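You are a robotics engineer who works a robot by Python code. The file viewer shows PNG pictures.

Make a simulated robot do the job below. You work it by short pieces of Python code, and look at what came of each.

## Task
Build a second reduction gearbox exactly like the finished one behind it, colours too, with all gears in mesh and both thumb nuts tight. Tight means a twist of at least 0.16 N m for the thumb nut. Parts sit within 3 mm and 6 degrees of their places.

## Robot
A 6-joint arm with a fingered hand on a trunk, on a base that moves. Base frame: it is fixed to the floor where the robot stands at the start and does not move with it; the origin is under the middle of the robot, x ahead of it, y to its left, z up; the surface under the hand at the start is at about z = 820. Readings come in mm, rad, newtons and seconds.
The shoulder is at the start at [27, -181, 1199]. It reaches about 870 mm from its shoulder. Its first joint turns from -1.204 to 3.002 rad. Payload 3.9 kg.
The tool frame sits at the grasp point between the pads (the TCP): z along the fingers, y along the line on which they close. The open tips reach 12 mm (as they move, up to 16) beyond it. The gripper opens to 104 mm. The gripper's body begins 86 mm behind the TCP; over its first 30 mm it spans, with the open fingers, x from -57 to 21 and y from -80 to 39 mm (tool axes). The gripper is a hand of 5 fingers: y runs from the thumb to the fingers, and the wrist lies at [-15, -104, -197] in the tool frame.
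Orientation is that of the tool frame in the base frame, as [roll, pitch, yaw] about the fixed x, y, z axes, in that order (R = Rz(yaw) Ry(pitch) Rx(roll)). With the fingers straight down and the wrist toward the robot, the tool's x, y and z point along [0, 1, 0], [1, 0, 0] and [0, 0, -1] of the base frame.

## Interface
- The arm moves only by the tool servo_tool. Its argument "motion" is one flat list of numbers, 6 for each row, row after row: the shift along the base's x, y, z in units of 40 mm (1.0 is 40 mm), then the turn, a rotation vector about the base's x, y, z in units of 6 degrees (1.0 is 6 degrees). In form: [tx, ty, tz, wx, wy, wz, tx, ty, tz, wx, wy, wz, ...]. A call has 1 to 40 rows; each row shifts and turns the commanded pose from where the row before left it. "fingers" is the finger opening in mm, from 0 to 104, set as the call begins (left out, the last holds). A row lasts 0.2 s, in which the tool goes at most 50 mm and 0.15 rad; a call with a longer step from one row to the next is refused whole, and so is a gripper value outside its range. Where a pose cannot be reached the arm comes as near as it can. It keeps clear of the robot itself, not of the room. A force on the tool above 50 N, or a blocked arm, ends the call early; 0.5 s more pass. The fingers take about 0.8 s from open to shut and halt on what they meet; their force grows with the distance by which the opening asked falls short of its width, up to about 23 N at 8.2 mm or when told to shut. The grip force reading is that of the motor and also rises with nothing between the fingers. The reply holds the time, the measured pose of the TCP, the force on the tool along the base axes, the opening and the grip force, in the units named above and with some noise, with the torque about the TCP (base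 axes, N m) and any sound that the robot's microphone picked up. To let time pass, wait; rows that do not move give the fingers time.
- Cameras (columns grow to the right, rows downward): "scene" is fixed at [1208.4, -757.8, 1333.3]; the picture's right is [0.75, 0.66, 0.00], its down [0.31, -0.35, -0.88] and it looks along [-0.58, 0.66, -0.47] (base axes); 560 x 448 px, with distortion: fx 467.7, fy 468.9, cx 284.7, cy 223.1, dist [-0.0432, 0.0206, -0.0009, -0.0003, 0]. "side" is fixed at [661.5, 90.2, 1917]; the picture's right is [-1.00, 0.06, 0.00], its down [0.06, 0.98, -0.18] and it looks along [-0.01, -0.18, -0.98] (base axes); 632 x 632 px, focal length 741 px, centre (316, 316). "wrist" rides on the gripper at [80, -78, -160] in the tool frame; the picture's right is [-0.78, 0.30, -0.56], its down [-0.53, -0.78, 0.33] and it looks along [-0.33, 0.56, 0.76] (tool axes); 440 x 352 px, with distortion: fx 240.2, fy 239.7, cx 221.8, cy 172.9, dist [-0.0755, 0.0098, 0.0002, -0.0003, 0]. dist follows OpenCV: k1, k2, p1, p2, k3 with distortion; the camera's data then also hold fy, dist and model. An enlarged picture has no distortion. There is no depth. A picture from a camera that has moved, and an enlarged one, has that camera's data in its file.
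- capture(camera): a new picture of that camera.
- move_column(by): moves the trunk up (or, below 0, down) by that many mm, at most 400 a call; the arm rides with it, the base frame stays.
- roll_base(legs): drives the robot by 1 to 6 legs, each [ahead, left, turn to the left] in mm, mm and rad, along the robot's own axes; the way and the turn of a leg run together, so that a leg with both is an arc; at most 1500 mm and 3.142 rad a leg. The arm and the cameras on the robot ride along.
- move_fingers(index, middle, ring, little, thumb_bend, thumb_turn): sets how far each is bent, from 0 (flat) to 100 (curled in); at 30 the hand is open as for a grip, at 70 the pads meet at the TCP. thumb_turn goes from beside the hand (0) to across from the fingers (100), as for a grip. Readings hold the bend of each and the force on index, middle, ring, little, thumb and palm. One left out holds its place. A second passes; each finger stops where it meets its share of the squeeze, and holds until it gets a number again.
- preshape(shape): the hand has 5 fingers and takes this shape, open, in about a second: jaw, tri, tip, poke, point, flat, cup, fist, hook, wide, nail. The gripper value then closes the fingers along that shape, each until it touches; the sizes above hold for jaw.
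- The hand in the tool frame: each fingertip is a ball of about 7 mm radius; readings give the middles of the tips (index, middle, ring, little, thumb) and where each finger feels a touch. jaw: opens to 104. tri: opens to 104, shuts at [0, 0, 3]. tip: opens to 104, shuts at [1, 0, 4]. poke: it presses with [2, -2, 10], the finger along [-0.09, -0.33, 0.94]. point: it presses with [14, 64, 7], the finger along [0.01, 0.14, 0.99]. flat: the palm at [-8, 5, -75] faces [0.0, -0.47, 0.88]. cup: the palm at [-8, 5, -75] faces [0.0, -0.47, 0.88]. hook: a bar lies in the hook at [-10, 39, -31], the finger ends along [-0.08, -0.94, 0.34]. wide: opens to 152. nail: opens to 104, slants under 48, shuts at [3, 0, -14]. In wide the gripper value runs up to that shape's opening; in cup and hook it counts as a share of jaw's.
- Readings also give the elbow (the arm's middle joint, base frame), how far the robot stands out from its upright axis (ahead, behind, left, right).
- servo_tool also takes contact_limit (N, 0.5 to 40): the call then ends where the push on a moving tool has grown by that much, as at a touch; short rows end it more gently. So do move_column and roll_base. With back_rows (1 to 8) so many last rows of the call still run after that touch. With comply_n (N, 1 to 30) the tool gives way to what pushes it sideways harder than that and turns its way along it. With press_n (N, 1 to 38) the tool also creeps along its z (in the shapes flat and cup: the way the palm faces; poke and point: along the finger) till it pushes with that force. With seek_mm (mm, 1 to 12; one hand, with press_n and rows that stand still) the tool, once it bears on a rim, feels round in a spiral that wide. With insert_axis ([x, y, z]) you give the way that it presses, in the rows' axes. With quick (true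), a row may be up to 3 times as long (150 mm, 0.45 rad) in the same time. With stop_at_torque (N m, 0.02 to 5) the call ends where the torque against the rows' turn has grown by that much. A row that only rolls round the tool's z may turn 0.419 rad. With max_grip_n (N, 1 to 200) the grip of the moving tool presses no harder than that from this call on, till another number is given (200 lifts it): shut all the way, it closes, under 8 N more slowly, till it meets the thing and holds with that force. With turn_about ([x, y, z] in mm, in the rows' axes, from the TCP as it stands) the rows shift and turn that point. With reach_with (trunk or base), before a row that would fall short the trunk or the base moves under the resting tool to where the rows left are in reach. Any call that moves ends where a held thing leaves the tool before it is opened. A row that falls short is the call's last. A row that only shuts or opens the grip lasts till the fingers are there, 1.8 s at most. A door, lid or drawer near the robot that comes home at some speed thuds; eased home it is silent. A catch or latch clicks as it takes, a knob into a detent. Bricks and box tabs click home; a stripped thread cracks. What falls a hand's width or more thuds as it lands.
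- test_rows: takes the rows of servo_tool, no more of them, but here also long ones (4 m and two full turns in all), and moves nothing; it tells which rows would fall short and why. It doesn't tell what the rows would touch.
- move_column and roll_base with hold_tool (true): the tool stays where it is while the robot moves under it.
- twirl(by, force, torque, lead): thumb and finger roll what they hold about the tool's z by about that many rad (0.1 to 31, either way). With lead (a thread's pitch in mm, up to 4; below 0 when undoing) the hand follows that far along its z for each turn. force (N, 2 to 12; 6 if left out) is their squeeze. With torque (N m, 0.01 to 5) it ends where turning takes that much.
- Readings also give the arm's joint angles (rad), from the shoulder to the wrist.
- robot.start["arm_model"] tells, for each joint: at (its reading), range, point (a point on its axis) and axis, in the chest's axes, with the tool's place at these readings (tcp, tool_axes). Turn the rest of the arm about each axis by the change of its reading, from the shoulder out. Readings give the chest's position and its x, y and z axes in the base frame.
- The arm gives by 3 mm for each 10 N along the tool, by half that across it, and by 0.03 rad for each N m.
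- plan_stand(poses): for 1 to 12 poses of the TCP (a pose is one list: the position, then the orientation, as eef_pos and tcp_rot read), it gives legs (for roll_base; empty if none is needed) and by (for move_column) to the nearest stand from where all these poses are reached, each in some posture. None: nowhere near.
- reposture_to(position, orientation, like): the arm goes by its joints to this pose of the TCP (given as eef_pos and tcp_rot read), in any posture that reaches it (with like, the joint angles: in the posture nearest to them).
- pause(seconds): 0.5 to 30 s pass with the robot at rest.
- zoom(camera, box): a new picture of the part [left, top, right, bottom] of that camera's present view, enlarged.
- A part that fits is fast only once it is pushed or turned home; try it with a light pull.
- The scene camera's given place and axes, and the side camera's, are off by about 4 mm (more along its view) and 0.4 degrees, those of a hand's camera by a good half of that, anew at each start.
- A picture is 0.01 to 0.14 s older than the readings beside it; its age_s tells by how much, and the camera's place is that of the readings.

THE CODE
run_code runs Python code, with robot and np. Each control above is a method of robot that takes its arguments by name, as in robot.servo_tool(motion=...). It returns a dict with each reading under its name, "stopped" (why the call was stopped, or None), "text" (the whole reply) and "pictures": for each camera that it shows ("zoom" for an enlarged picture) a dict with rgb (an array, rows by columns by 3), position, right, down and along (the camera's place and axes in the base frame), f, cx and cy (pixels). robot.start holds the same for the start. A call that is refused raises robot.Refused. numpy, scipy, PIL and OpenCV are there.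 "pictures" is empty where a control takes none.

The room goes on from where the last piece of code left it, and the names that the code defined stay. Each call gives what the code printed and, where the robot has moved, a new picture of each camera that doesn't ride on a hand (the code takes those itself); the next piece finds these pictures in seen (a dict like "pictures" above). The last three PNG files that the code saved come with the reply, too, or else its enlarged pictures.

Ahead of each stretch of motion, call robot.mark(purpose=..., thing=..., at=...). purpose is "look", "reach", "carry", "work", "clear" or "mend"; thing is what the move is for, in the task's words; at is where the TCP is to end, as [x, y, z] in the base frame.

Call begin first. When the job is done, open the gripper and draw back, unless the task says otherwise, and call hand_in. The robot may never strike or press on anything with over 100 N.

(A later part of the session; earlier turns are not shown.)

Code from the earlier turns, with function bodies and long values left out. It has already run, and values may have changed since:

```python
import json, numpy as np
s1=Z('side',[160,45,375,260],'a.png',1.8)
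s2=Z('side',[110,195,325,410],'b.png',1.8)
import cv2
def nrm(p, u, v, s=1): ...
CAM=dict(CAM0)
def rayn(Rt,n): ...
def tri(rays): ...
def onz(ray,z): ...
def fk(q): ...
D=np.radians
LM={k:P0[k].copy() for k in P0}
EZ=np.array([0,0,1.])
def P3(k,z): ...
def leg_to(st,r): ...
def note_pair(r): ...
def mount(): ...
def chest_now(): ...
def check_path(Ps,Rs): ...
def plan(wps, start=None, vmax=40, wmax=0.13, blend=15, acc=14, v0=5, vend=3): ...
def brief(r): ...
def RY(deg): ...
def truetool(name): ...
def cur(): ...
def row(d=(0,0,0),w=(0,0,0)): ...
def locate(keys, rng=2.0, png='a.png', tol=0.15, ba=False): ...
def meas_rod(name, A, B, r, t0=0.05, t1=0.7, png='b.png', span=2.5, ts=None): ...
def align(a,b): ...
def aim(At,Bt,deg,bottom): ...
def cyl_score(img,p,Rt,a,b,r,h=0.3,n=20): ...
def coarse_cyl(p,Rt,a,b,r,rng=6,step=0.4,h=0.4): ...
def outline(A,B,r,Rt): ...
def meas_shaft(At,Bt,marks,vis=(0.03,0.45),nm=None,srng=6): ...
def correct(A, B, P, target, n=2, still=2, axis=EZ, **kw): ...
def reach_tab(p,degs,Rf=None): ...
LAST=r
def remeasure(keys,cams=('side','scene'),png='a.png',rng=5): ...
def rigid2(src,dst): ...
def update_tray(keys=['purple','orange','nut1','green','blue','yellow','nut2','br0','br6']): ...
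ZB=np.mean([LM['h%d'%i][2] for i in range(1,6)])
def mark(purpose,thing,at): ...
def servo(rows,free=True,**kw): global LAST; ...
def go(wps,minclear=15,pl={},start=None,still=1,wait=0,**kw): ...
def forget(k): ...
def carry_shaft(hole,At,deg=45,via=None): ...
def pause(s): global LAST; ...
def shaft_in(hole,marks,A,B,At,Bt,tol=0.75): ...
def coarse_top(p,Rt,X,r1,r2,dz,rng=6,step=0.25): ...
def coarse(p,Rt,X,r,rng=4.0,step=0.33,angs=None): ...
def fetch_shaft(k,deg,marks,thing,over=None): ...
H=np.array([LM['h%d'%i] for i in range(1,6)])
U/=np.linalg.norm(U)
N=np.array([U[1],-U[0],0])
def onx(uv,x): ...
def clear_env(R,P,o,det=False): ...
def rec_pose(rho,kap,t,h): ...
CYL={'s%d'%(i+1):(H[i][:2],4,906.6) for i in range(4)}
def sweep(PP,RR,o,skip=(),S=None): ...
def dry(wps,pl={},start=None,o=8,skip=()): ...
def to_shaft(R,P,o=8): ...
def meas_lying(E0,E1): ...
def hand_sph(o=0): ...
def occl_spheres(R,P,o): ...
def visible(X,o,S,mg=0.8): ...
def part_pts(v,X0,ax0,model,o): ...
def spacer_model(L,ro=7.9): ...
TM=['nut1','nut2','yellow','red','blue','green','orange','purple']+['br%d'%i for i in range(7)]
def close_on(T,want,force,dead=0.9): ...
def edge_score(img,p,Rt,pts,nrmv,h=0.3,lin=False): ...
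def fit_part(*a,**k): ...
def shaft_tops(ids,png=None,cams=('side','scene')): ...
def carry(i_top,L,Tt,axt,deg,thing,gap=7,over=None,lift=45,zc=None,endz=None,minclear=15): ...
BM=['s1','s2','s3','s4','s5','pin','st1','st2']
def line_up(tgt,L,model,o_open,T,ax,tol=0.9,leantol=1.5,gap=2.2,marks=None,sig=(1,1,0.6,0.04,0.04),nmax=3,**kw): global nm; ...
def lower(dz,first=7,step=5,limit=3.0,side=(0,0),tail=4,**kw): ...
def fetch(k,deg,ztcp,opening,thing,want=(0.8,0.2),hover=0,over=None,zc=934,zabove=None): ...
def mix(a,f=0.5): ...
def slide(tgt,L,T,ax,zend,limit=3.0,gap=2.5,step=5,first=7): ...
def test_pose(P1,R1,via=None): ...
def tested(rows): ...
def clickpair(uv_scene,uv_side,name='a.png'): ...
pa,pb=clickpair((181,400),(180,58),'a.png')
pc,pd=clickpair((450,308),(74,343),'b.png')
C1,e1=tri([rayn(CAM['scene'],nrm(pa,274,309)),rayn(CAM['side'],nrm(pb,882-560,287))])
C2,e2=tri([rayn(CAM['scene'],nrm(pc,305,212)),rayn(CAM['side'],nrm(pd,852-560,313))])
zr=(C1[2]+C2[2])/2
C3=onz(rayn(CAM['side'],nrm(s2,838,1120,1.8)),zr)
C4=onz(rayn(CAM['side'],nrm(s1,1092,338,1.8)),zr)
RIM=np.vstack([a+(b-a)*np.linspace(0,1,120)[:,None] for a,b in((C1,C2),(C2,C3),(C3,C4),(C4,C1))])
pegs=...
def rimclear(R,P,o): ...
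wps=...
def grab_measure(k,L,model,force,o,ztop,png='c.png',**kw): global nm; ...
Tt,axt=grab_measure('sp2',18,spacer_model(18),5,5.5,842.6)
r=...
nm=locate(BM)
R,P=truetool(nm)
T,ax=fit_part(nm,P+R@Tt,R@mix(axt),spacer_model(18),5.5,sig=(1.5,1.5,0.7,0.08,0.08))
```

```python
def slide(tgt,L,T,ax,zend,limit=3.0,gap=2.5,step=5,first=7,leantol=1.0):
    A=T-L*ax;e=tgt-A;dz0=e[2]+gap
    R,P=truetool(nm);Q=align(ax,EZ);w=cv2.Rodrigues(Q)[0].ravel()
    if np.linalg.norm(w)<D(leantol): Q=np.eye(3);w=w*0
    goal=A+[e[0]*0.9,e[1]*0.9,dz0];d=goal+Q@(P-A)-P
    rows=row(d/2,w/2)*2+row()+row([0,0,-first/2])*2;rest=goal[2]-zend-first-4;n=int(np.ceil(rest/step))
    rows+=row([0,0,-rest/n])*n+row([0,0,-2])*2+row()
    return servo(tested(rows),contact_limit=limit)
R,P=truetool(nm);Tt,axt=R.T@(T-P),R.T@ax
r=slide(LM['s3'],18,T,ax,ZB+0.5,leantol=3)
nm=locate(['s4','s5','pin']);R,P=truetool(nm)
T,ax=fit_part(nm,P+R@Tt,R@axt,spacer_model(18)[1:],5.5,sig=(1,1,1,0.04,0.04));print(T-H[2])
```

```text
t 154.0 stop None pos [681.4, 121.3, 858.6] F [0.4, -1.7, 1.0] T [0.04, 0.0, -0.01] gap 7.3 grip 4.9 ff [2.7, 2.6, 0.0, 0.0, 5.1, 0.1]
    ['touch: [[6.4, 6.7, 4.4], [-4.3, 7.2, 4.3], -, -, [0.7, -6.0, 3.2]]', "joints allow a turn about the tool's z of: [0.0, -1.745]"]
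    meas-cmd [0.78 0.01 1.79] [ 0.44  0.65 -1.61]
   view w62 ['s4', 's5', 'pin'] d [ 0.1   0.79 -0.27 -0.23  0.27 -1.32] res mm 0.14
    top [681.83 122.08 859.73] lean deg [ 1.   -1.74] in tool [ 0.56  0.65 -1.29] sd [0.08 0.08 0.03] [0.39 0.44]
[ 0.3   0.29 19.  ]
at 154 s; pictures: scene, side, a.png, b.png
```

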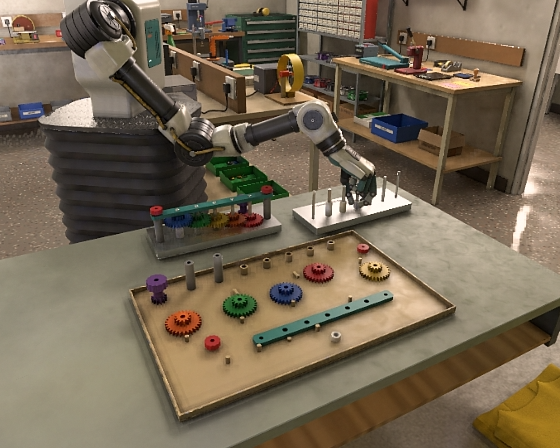

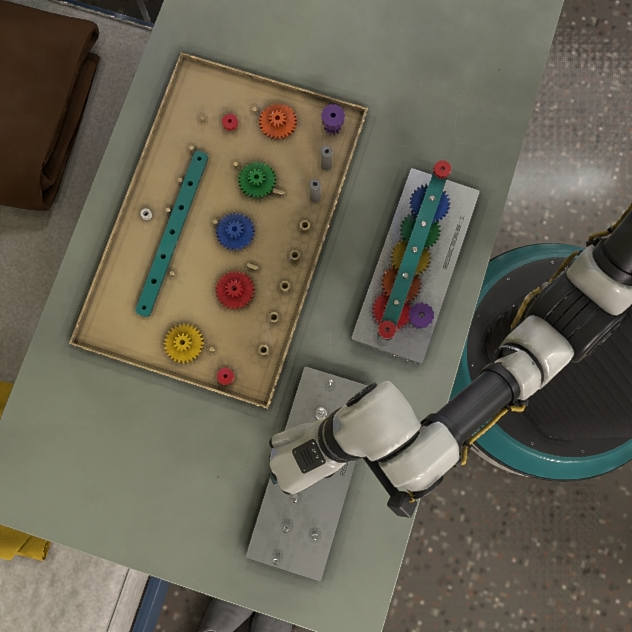

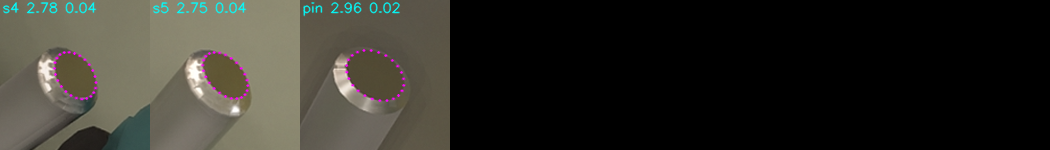

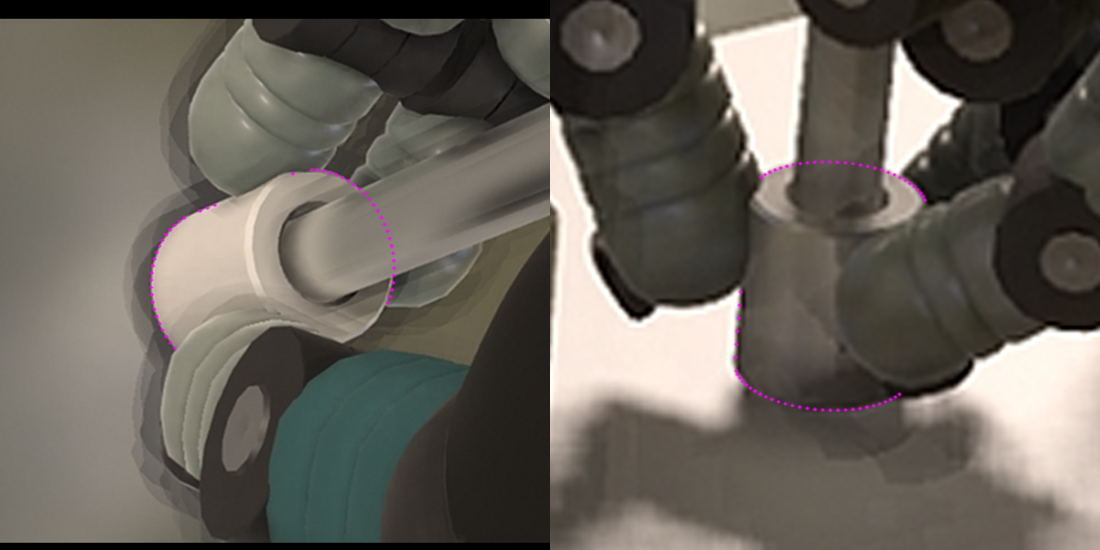

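```python
wps,G,Rg=fetch('sp1',3,836.0,23,'9 mm spacer',want=(0.3,0),hover=7,over=[(P3('h3',955)+90*N-20*U,RY(38)),(np.array([850,-150,935.]),RY(15))],zabove=880)
r=go(wps,pl=dict(blend=20,vmax=44),wait=1,still=2,fingers=23);print(r['fingertips'])
nm=locate(TM);forget(0);R,P=truetool(nm)
T,ax=fit_part(nm,P3('sp1',833.6),EZ,spacer_model(9),12,sig=(1,1,0.2,0.005,0.005),cams=('wrist',));print(T-LM['sp1'],P)
```

```text
18 (0.16, 49, 0.1) hand (6.3, 's4', 7, 0) every row is in reach
t 159.6 stop None pos [898.0, -274.4, 843.7] F [0.4, 0.5, 0.1] T [0.0, -0.03, 0.02] gap 21.9 grip 0.0 ff [0.0, 0.0, 0.1, 0.1, 0.0, 0.1]
    ['mean force: [-0.07, 0.01, 0.11]', "joints allow a turn about the tool's z of: [0.349, -0.698]"]
    meas-cmd [-0.75  0.04  1.01] [-3.97 -0.87  5.71]
   rows 21 margin 0.16 clear 49 off [-0.75  0.04  1.01] [-3.97 -0.87  5.71]
[[9.3, 18.6, 4.2], [-9.3, 19.2, 4.0], [-25.3, -7.0, -55.5], [-36.3, -7.5, -62.1], [0.5, -20.4, 2.8]]
   view w63 ['br0', 'br1', 'br2', 'br3', 'br4', 'br5'] d [ 0.83  1.27  0.53  0.63 -0.65 -0.62] res mm 0.06
    top [ 899.23 -273.59  833.77] lean deg [-0.02 -0.11] in tool [ 1.54  0.72 10.16] sd [0.07 0.13 0.23] [0.27 0.25]
[-0.03  0.17  0.4 ] [ 898.08 -274.81  843.93]
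at 160 s; pictures: scene, side, a.png, b.png
```

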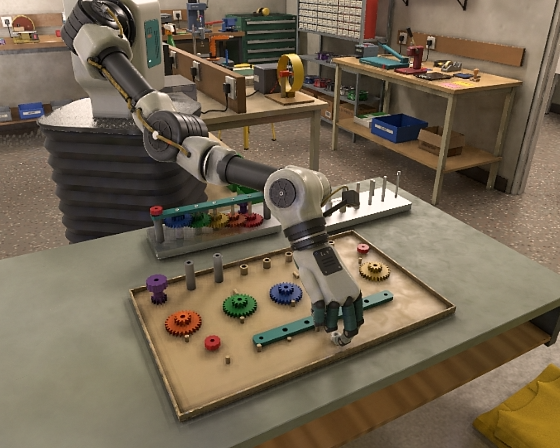

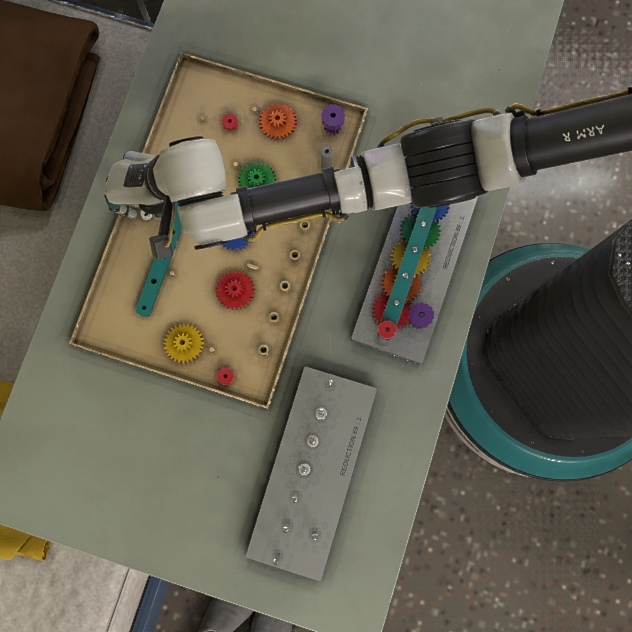

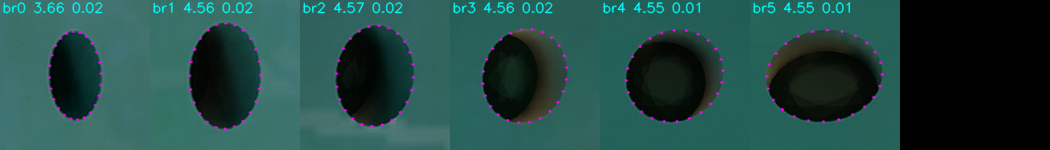

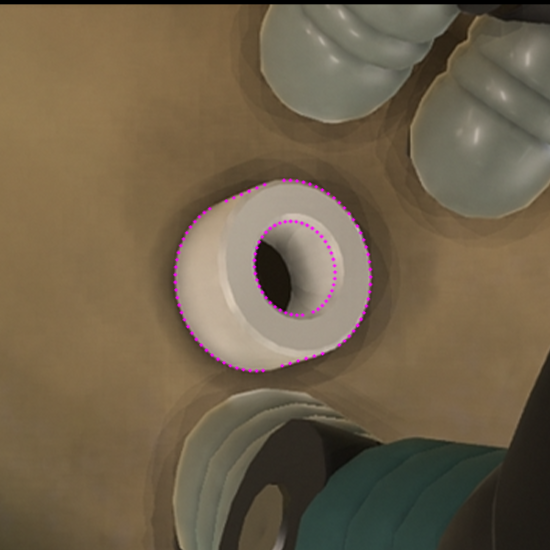

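```python
d=R@np.array([1.0,0.5,0])
r=servo(tested(row(d+[0,0,-2.5])+row([0,0,-2.5])+row([0,0,-1])*4+row()),contact_limit=1.5);print(r['fingertips'],r.get('touch'))
nm=locate(TM);forget(0);R,P=truetool(nm);print(P,R.T@(T-P))
Tt,axt=grab_measure('sp1',9,spacer_model(9),4,5.5,833.6)
```

```text
t 161.5 stop stopped in row 7: the force on the tool changed by as much as was asked; the commanded pose now lies on the row's line, as far along as the tool got pos [898.4, -273.6, 836.9] F [-0.1, -0.4, 0.3] T [0.0, -0.03, -0.01] gap 24.6 grip 0.1 ff [0.1, 0.6, 0.1, 0.0, 0.0, 0.0]
    ['touch: [-, [-13.5, 17.5, 12.1], -, -, -]', "joints allow a turn about the tool's z of: [0.349, -0.524]", "stopped in row 7: the force on the tool changed by as much as was asked; the commanded pose now lies on the row's line, as far along as the tool got"]
[[9.3, 18.6, 4.2], [-9.3, 19.2, 4.0], [-25.3, -7.0, -55.5], [-36.3, -7.5, -62.1], [0.5, -20.4, 2.8]] [None, [-13.5, 17.5, 12.1], None, None, None]
   view w64 ['br0', 'br1', 'br2', 'br3', 'br4', 'br5'] d [ 0.83  0.53 -0.16  0.34 -0.74  0.25] res mm 0.08
[ 897.54 -274.95  836.31] [1.81 1.21 2.53]
t 163.2 stop None pos [898.3, -275.5, 837.2] F [0.8, -0.3, 1.4] T [-0.01, 0.0, -0.01] gap 6.0 grip 4.1 ff [2.8, 2.2, 0.1, 0.0, 4.4, 0.0]
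    ['mean force: [0.19, 0.14, 0.3]', 'touch: [[5.0, 6.8, 3.5], [-5.2, 6.3, 3.9], -, -, [0.9, -7.1, 4.0]]', "joints allow a turn about the tool's z of: [0.349, -0.524]"]
    meas-cmd [ 0.05 -1.21  0.44] [-0.04 -0.61 -0.02]
[[9.5, 10.7, 3.7], [-9.3, 9.3, 4.1], [-25.4, -6.6, -60.3], [-35.3, -7.1, -67.1], [0.1, -13.0, 2.6]]
   view w65 ['br0', 'br1', 'br2', 'br3', 'br4', 'br5'] d [ 0.76  0.4  -0.12  0.29 -0.68  0.44] res mm 0.06
    top [ 898.01 -274.    833.67] lean deg [ 0.51 -0.48] in tool [ 1.41 -0.29  3.18] sd [0.1  0.16 0.28] [0.53 0.73]
at 163 s; pictures: scene, side, a.png, c.png
```

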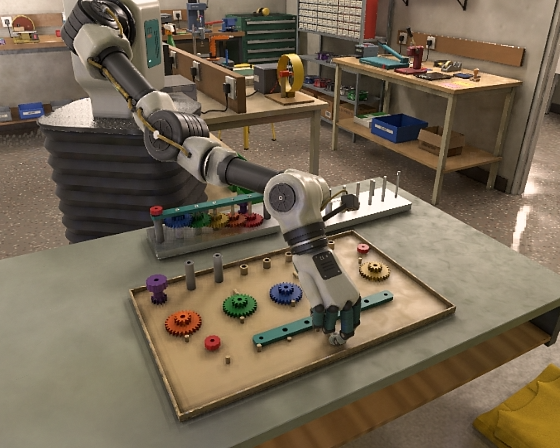

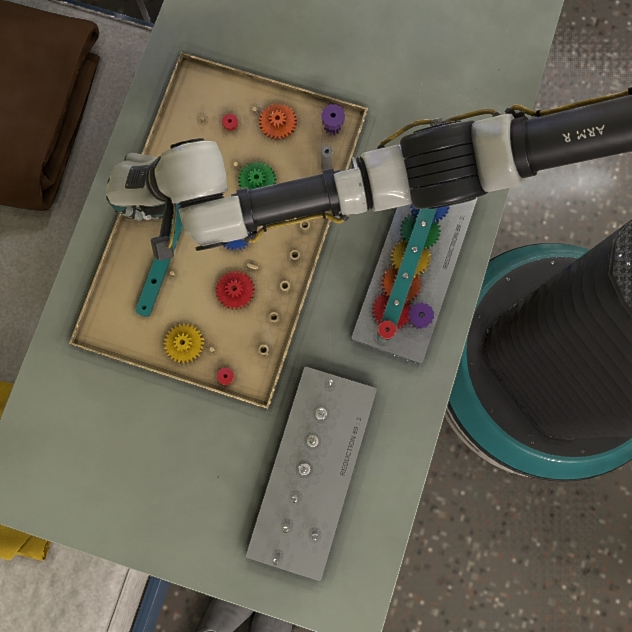

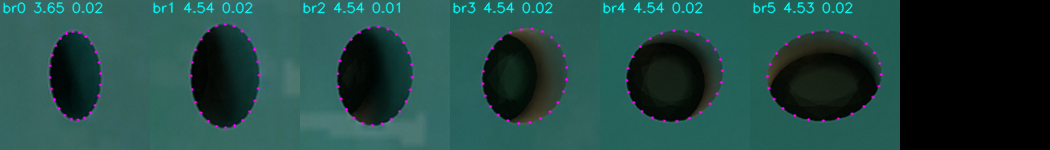

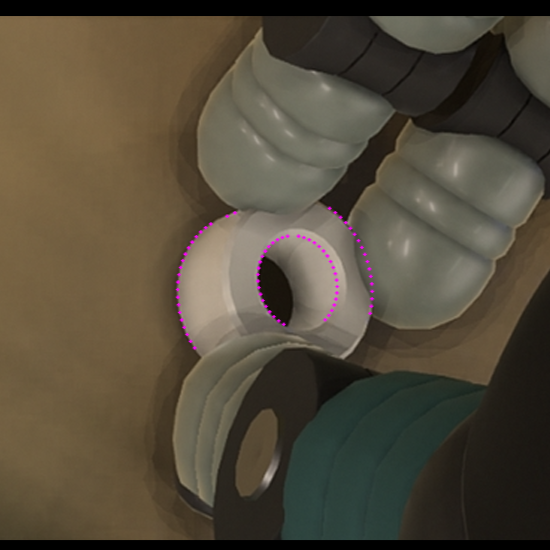

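```python
import inspect
mark('reach','9 mm spacer',[898.3,-275.5,835.5])
r=servo(row()*3,max_grip_n=1,press_n=3)
print(r['fingertips'],r['touch'],r['finger forces'])
r=servo(row()*2,max_grip_n=4,fingers=0)
print(r['fingertips'],r['touch'],r['finger forces'],r['mean force'])
nm=locate([m for m in TM]);forget(0);R,P=truetool(nm)
T,ax=fit_part(nm,P+R@(Tt-[0,0,1.2]),EZ,spacer_model(9),4.0,sig=(1.2,1.2,1.0,0.05,0.05),png='c.png',cams=('wrist',))
print(P,T,R.T@(T-P),R.T@ax)
```

```text
t 164.3 stop None pos [897.9, -275.3, 836.9] F [0.1, 0.6, 3.3] T [0.06, 0.01, -0.03] gap 7.0 grip 1.3 ff [2.9, 1.3, 0.1, 0.0, 2.9, 0.1]
    ['mean force: [0.27, 0.13, 2.32]', 'touch: [[5.0, 7.7, 7.9], [-4.1, 5.9, 4.3], -, -, [0.9, -10.2, 4.9]]', "joints allow a turn about the tool's z of: [0.349, -0.524]"]
[[9.0, 11.1, 4.8], [-9.3, 9.3, 4.1], [-25.1, -6.3, -59.2], [-35.8, -8.0, -65.7], [-0.2, -14.5, 2.6]] [[5.0, 7.7, 7.9], [-4.1, 5.9, 4.3], None, None, [0.9, -10.2, 4.9]] [2.9, 1.3, 0.1, 0.0, 2.9, 0.1]
t 165.2 stop None pos [898.4, -275.4, 837.1] F [-0.7, 0.2, 4.6] T [0.02, 0.0, 0.0] gap 4.3 grip 3.9 ff [3.4, 1.9, 0.0, 0.0, 5.8, 0.1]
    ['mean force: [-0.09, 0.47, 3.97]', 'touch: [[6.6, 7.7, 6.5], [-5.2, 5.3, 4.5], -, -, [0.5, -9.8, 6.6]]', "joints allow a turn about the tool's z of: [0.349, -0.524]"]
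    meas-cmd [ 0.42 -0.18  0.19] [ 0.23 -0.17  0.04]
[[9.4, 10.6, 4.5], [-9.3, 9.3, 4.1], [-25.0, -6.0, -61.3], [-36.7, -7.1, -66.5], [-0.1, -12.9, 2.9]] [[6.6, 7.7, 6.5], [-5.2, 5.3, 4.5], None, None, [0.5, -9.8, 6.6]] [3.4, 1.9, 0.0, 0.0, 5.8, 0.1] [-0.09, 0.47, 3.97]
   view w66 ['br0', 'br1', 'br2', 'br3', 'br4', 'br5'] d [ 1.62  2.13 -0.21 -0.36 -0.17  0.34] res mm 0.07
    top [ 898.02 -273.63  833.34] lean deg [ 1.56 -1.  ] in tool [ 1.72 -0.4   3.36] sd [0.2  0.34 0.6 ] [0.57 1.01]
[ 897.89 -275.38  836.7 ] [ 898.02 -273.63  833.34] [ 1.72 -0.4   3.36] [-0.01  0.04 -1.  ]
at 165 s; pictures: scene, side, a.png, c.png
```

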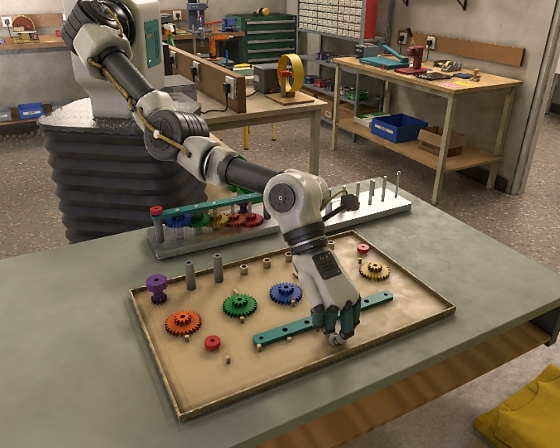

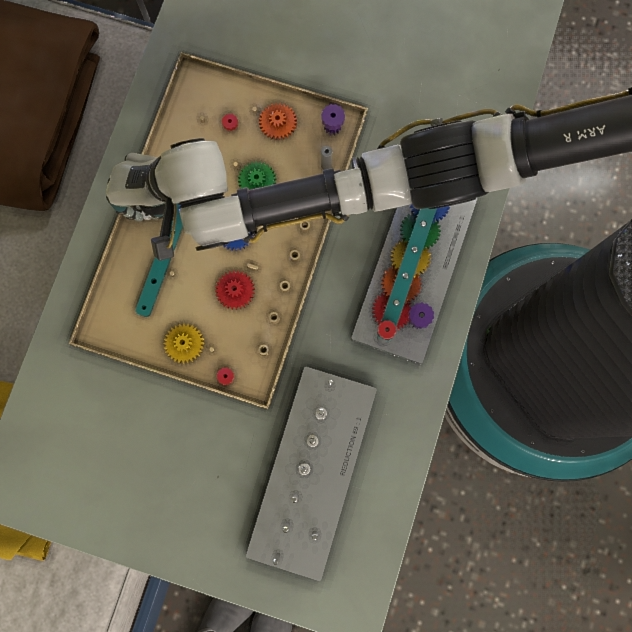

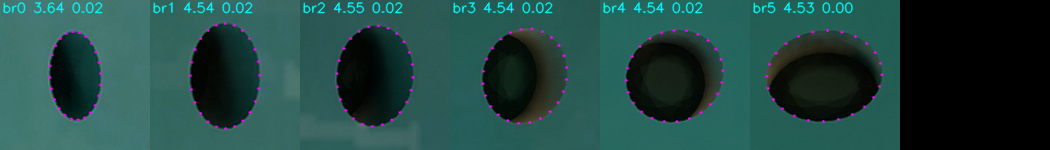

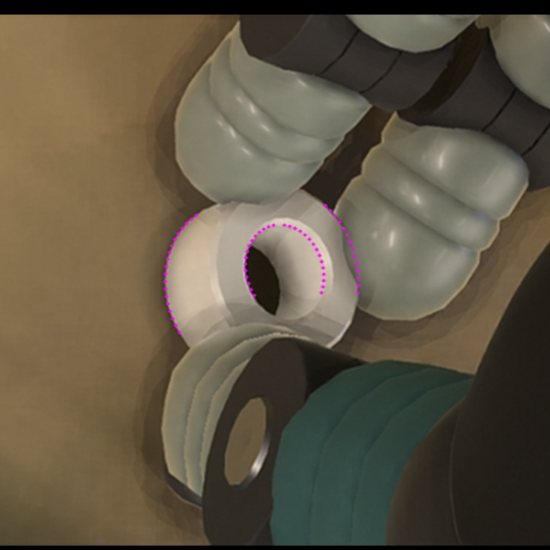

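```python
Tt,axt=R.T@(T-P),R.T@ax
mark('carry','9 mm spacer',np.r_[LM['s4'][:2],ZB+13])
r=servo(row([0,0,4])*2+row())
print(r['fingertips'],r['touch'],r['finger forces'],r['mean force'])
nm=locate([m for m in TM]);forget(0);R,P=truetool(nm)
T,ax=fit_part(nm,P+R@Tt,R@axt,spacer_model(9),4.0,sig=(1.2,1.2,1.0,0.05,0.05),png='c.png',cams=('wrist',))
print(P,T,R.T@(T-P),R.T@ax)
```

```text
t 166.3 stop None pos [898.3, -275.6, 843.2] F [1.5, -1.2, 1.0] T [-0.04, 0.01, 0.0] gap 5.2 grip 4.3 ff [2.8, 1.8, 0.0, 0.0, 4.5, 0.0]
    ['touch: [[6.2, 6.3, 3.7], [-5.1, 5.1, 3.8], -, -, [1.0, -6.5, 3.8]]', "joints allow a turn about the tool's z of: [0.349, -0.698]"]
    meas-cmd [-0.76 -1.35 -1.73] [-0.95  2.63 -0.8 ]
Traceback (most recent call last):
  File "code95", line 4, in <module>
    print(r['fingertips'],r['touch'],r['finger forces'],r['mean force'])
                                                        ~^^^^^^^^^^^^^^
KeyError: 'mean force'
at 166 s; pictures: scene, side
```

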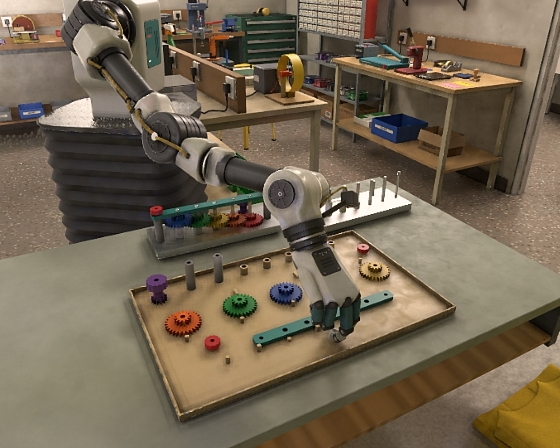

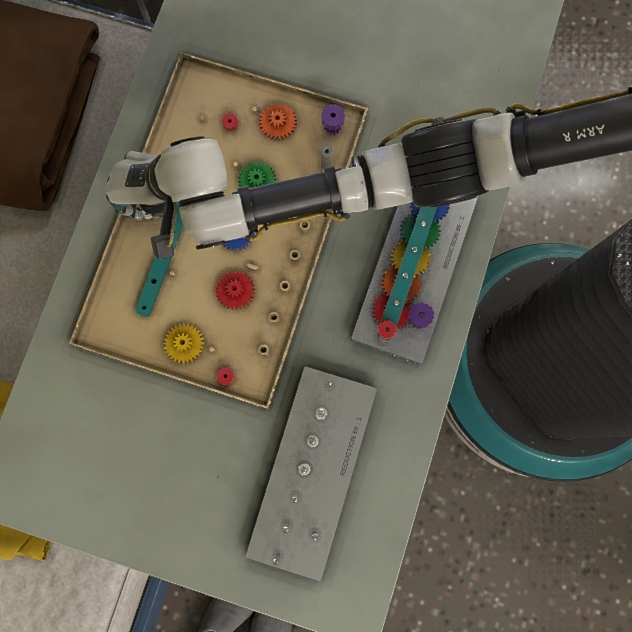

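```python
print(r['fingertips'],r['touch'],r['finger forces'])
nm=locate([m for m in TM]);forget(0);R,P=truetool(nm)
T,ax=fit_part(nm,P+R@Tt,R@axt,spacer_model(9),4.0,sig=(1.2,1.2,1.0,0.05,0.05),png='c.png',cams=('wrist',))
print(P,T,R.T@(T-P),R.T@ax)
r=pause(1.5)
print(r['fingertips'],r['touch'],r['finger forces'])
nm=locate([m for m in TM]);forget(0);R,P=truetool(nm)
T,ax=fit_part(nm,P+R@Tt,R@axt,spacer_model(9),4.0,sig=(1.2,1.2,1.0,0.05,0.05),png='d.png',cams=('wrist',))
print(P,T,R.T@(T-P),R.T@ax)
```

```text
[[10.4, 9.6, 4.4], [-9.3, 9.3, 4.1], [-24.3, -4.7, -62.5], [-37.3, -7.2, -67.9], [-0.1, -12.9, 2.9]] [[6.2, 6.3, 3.7], [-5.1, 5.1, 3.8], None, None, [1.0, -6.5, 3.8]] [2.8, 1.8, 0.0, 0.0, 4.5, 0.0]
   view w67 ['br0', 'br1', 'br2', 'br3', 'br4', 'br5'] d [ 0.07  0.98 -0.72  0.35 -1.71 -0.02] res mm 0.08
    top [ 896.67 -273.77  838.72] lean deg [-0.36 -1.73] in tool [ 1.64 -0.3   3.82] sd [0.2  0.32 0.57] [0.6 1. ]
[ 896.48 -275.41  842.55] [ 896.67 -273.77  838.72] [ 1.64 -0.3   3.82] [-0.03  0.   -1.  ]
t 167.8 stop None pos [898.3, -275.7, 843.2] F [1.5, 0.7, -0.6] T [0.02, 0.01, -0.04] gap 5.5 grip 4.5 ff [2.9, 1.6, 0.1, 0.0, 4.5, 0.0]
    ['mean force: [0.15, -0.02, 0.17]', 'touch: [[7.7, 5.8, 4.2], [-3.7, 5.3, 4.4], -, -, [1.7, -7.1, 4.5]]']
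    meas-cmd [-0.56 -1.08 -1.28]
[[9.6, 10.9, 4.2], [-9.3, 9.3, 4.1], [-24.3, -4.7, -62.5], [-37.3, -7.2, -67.9], [1.2, -12.6, 2.7]] [[7.7, 5.8, 4.2], [-3.7, 5.3, 4.4], None, None, [1.7, -7.1, 4.5]] [2.9, 1.6, 0.1, 0.0, 4.5, 0.0]
   view w68 ['br0', 'br1', 'br2', 'br3', 'br4', 'br5'] d [ 0.14  0.96 -0.74  0.4  -1.54 -0.21] res mm 0.09
    top [ 896.84 -273.48  839.14] lean deg [ 0.16 -1.64] in tool [ 2.06 -0.3   3.51] sd [0.17 0.28 0.49] [0.55 0.94]
[ 896.52 -275.53  842.66] [ 896.84 -273.48  839.14] [ 2.06 -0.3   3.51] [-0.03  0.01 -1.  ]
at 168 s; pictures: scene, side, c.png, a.png, d.png
```

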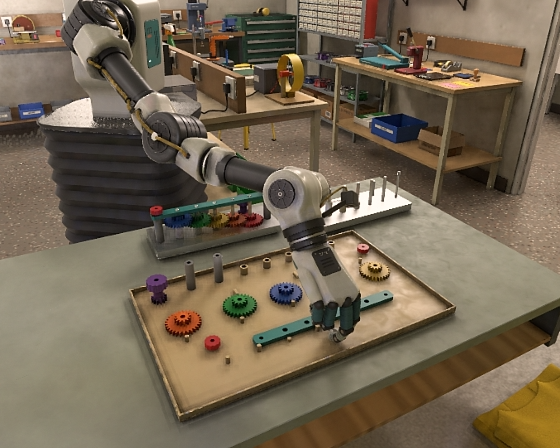

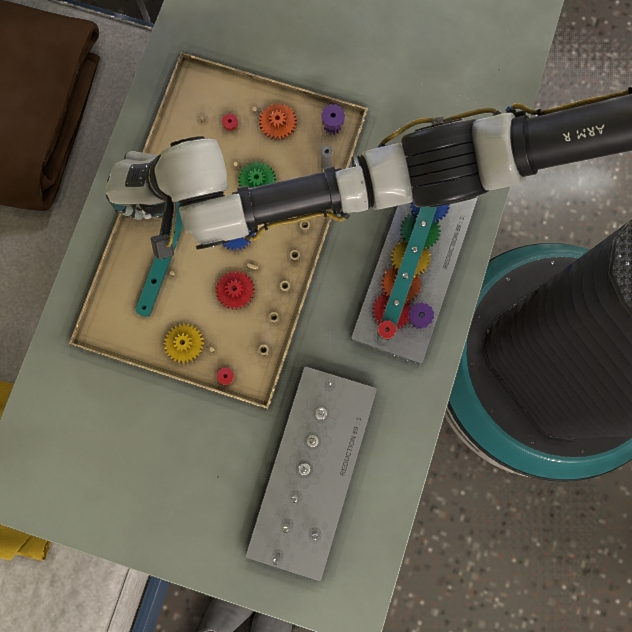

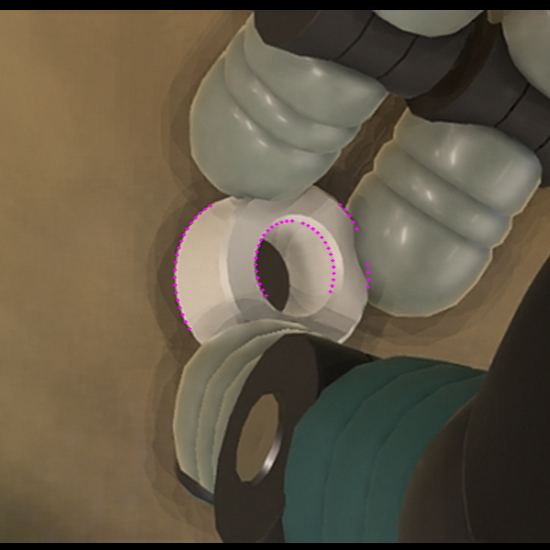

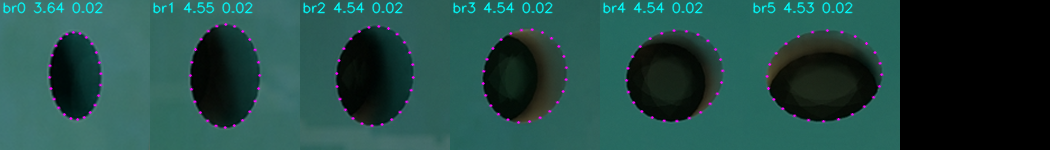

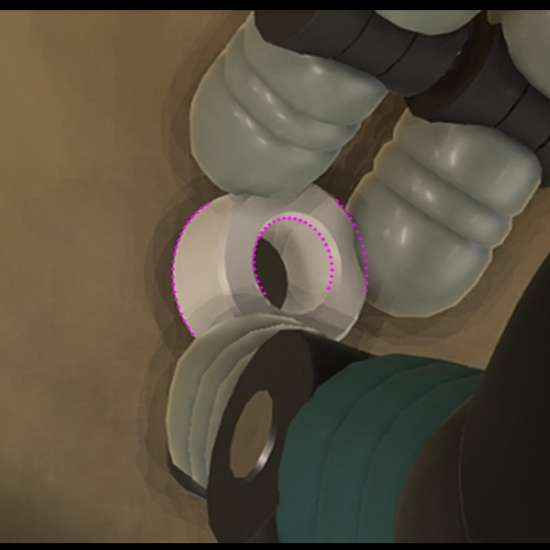

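```python
r=pause(2.0)
print(r['fingertips'],r['touch'],r['finger forces'])
nm=locate([m for m in TM]);forget(0);R,P=truetool(nm)
T,ax=fit_part(nm,P+R@Tt,R@axt,spacer_model(9),4.0,sig=(1.2,1.2,1.0,0.05,0.05),png='d.png',cams=('wrist',))
print(P,T,R.T@(T-P),R.T@ax)
```

```text
t 169.8 stop None pos [898.3, -275.6, 843.2] F [-0.2, 0.3, -0.7] T [0.0, -0.04, -0.01] gap 5.5 grip 3.6 ff [3.1, 1.6, 0.0, 0.1, 4.5, 0.0]
    ['mean force: [0.11, -0.08, 0.15]', 'touch: [[6.8, 6.0, 4.2], [-3.7, 4.6, 4.4], -, -, [1.0, -7.3, 4.1]]']
    meas-cmd [-0.54 -1.03 -1.27]
[[9.6, 10.9, 4.2], [-9.3, 9.3, 4.1], [-24.3, -4.7, -62.5], [-37.3, -7.2, -67.9], [1.2, -12.6, 2.7]] [[6.8, 6.0, 4.2], [-3.7, 4.6, 4.4], None, None, [1.0, -7.3, 4.1]] [3.1, 1.6, 0.0, 0.1, 4.5, 0.0]
   view w69 ['br0', 'br1', 'br2', 'br3', 'br4', 'br5'] d [ 0.14  0.97 -0.75  0.41 -1.61 -0.19] res mm 0.08
    top [ 896.88 -273.52  839.04] lean deg [ 0.28 -1.77] in tool [ 2.01 -0.26  3.62] sd [0.17 0.28 0.51] [0.56 0.95]
[ 896.54 -275.5   842.67] [ 896.88 -273.52  839.04] [ 2.01 -0.26  3.62] [-0.03  0.01 -1.  ]
at 170 s; pictures: scene, side, a.png, d.png
```

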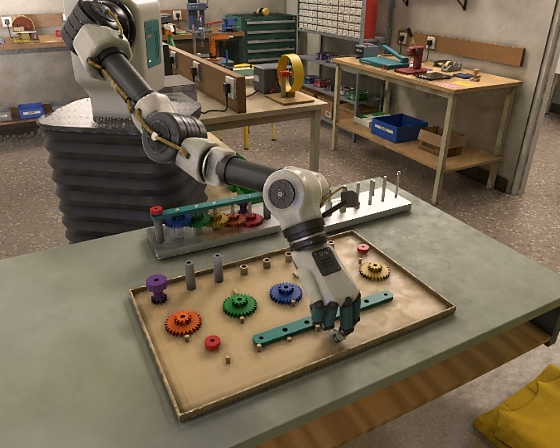

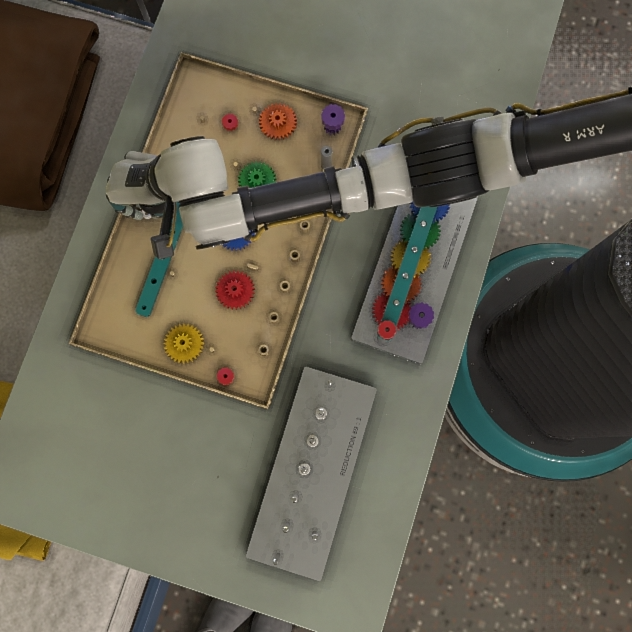

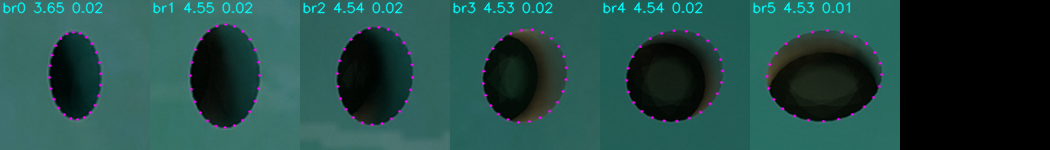

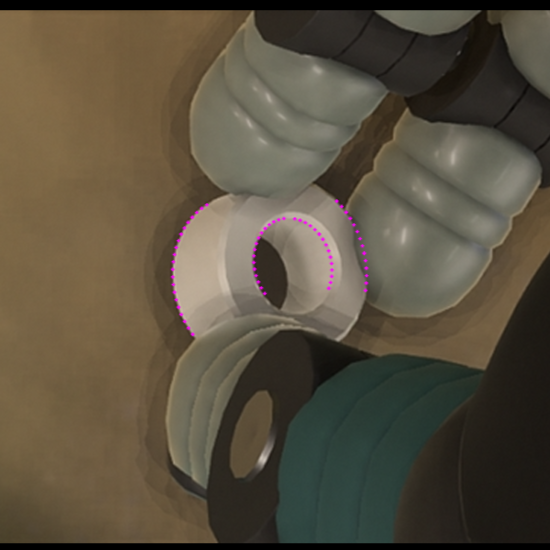

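```python
Tt,axt=R.T@(T-P),R.T@ax
r=carry(LM['s4'],9,Tt,mix(axt),44,'9 mm spacer',over=[(np.array([830,-190,958.]),RY(18)),(P3('h3',955)+80*N-10*U,RY(40))],lift=50,endz=854,gap=5)
nm=locate(BM);R,P=truetool(nm)
T,ax=fit_part(nm,P+R@Tt,R@mix(axt),spacer_model(9),4.0,sig=(1.5,1.5,0.7,0.08,0.08),png='d.png')
print(LM['s4']-(T-9*ax),ax,r['touch'],r['finger forces'])
```

```text
17 (0.12, 38, 0.1) hand (9.2, 's4', 4, 16) every row is in reach
t 174.3 stop None pos [697.2, 158.8, 922.4] F [0.1, 0.0, 0.1] T [0.03, 0.0, -0.01] gap 5.6 grip 4.2 ff [3.6, 3.0, 0.0, 0.1, 4.5, 0.1]
    ['mean force: [-0.05, -0.09, -0.22]', 'touch: [[6.2, 6.4, 4.2], [-5.1, 5.9, 4.9], -, -, [0.9, -7.4, 3.9]]', "joints allow a turn about the tool's z of: [0.0, -1.571]"]
    meas-cmd [ 0.85  1.23 -1.65] [ 1.99  0.53 -1.55]
   rows 19 margin 0.12 clear 38 off [ 0.85  1.23 -1.65] [ 1.99  0.53 -1.55]
[[9.0, 11.7, 4.7], [-9.3, 9.3, 4.1], [-24.3, -4.7, -62.5], [-37.3, -7.2, -67.9], [0.0, -13.3, 2.9]]
   view w70 ['s2', 'pin', 'st2'] d [ 0.36  1.29 -0.33 -0.99  0.61 -0.46] res mm 0.09
    top [696.88 158.98 919.25] lean deg [-1.42 -0.95] in tool [ 1.66 -0.29  3.61] sd [0.05 0.04 0.03] [0.38 0.57]
[-1.12  0.26 -3.66] [-0.02 -0.02  1.  ] [[6.2, 6.4, 4.2], [-5.1, 5.9, 4.9], None, None, [0.9, -7.4, 3.9]] [3.6, 3.0, 0.0, 0.1, 4.5, 0.1]
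at 174 s; pictures: scene, side, a.png, d.png
```

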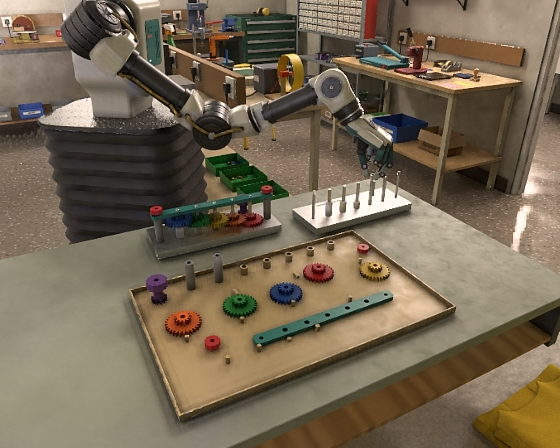

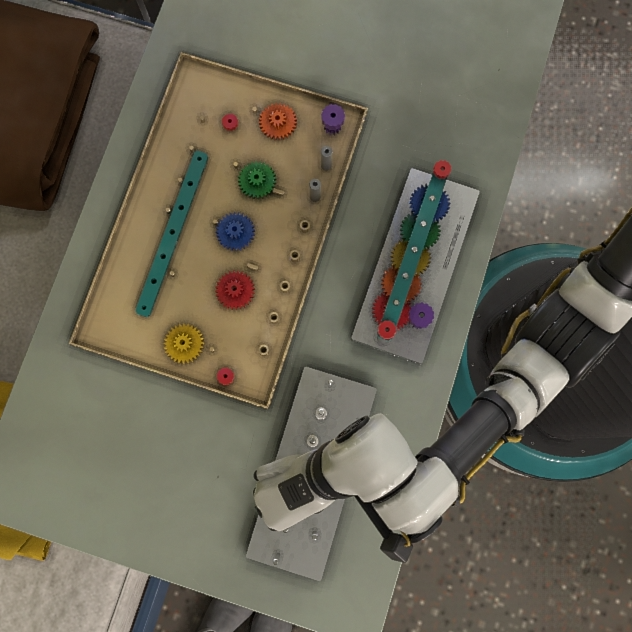

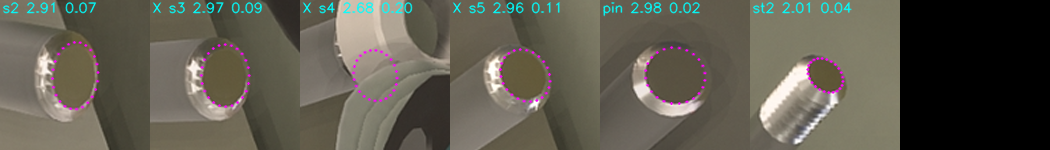

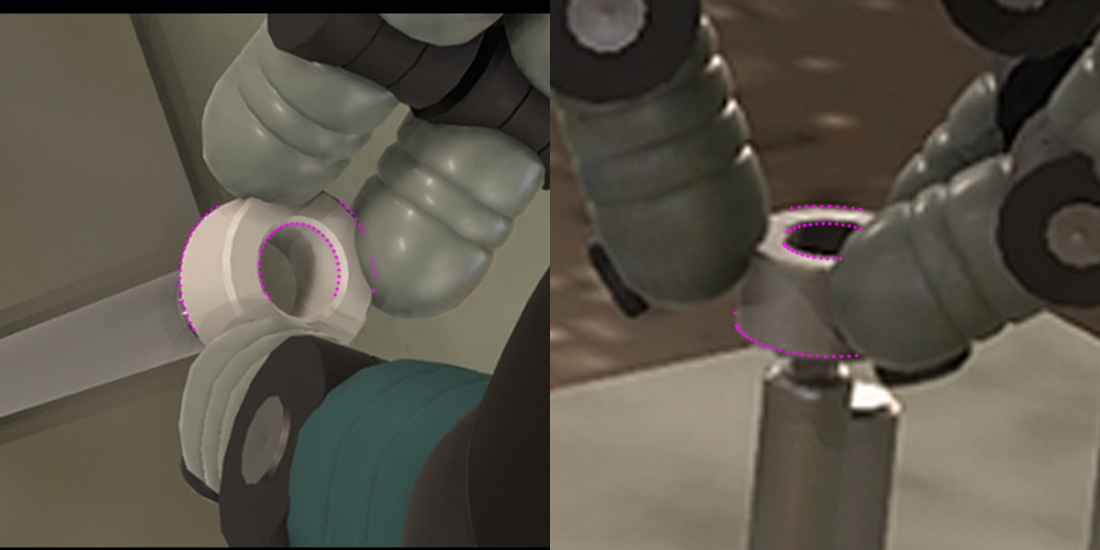

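```python
r=slide(LM['s4'],9,T,ax,ZB+1.0,leantol=3)
print(r['touch'],r['finger forces'],cur()[1])
nm=locate(['s2','pin','st2','s5','s3']);R,P=truetool(nm)
T,ax=fit_part(nm,P+R@Tt,R@mix(axt),spacer_model(9),4.0,sig=(1.5,1.5,1.0,0.08,0.08),png='d.png')
```

```text
t 178.5 stop None pos [696.1, 157.9, 855.6] F [0.9, 0.9, 0.4] T [0.0, -0.01, -0.05] gap 6.0 grip 4.1 ff [3.9, 3.2, 0.1, 0.0, 4.2, 0.0]
    ['touch: [[5.9, 7.7, 5.0], [-4.1, 6.0, 5.3], -, -, [1.5, -6.8, 3.9]]', "joints allow a turn about the tool's z of: [0.0, -1.396]"]
    meas-cmd [-0.53 -0.36 -0.31] [ 0.97 -0.65 -1.17]
[[5.9, 7.7, 5.0], [-4.1, 6.0, 5.3], None, None, [1.5, -6.8, 3.9]] [3.9, 3.2, 0.1, 0.0, 4.2, 0.0] [695.65 157.88 854.97]
   view w71 ['s2', 'pin', 'st2', 's5'] d [ 0.52  0.18  0.53 -0.42  0.44  0.14] res mm 0.15
    top [694.8  158.91 850.7 ] lean deg [-2.23 -0.88] in tool [ 1.95 -0.25  3.48] sd [0.06 0.04 0.04] [0.44 0.65]
at 179 s; pictures: scene, side, a.png, d.png
```

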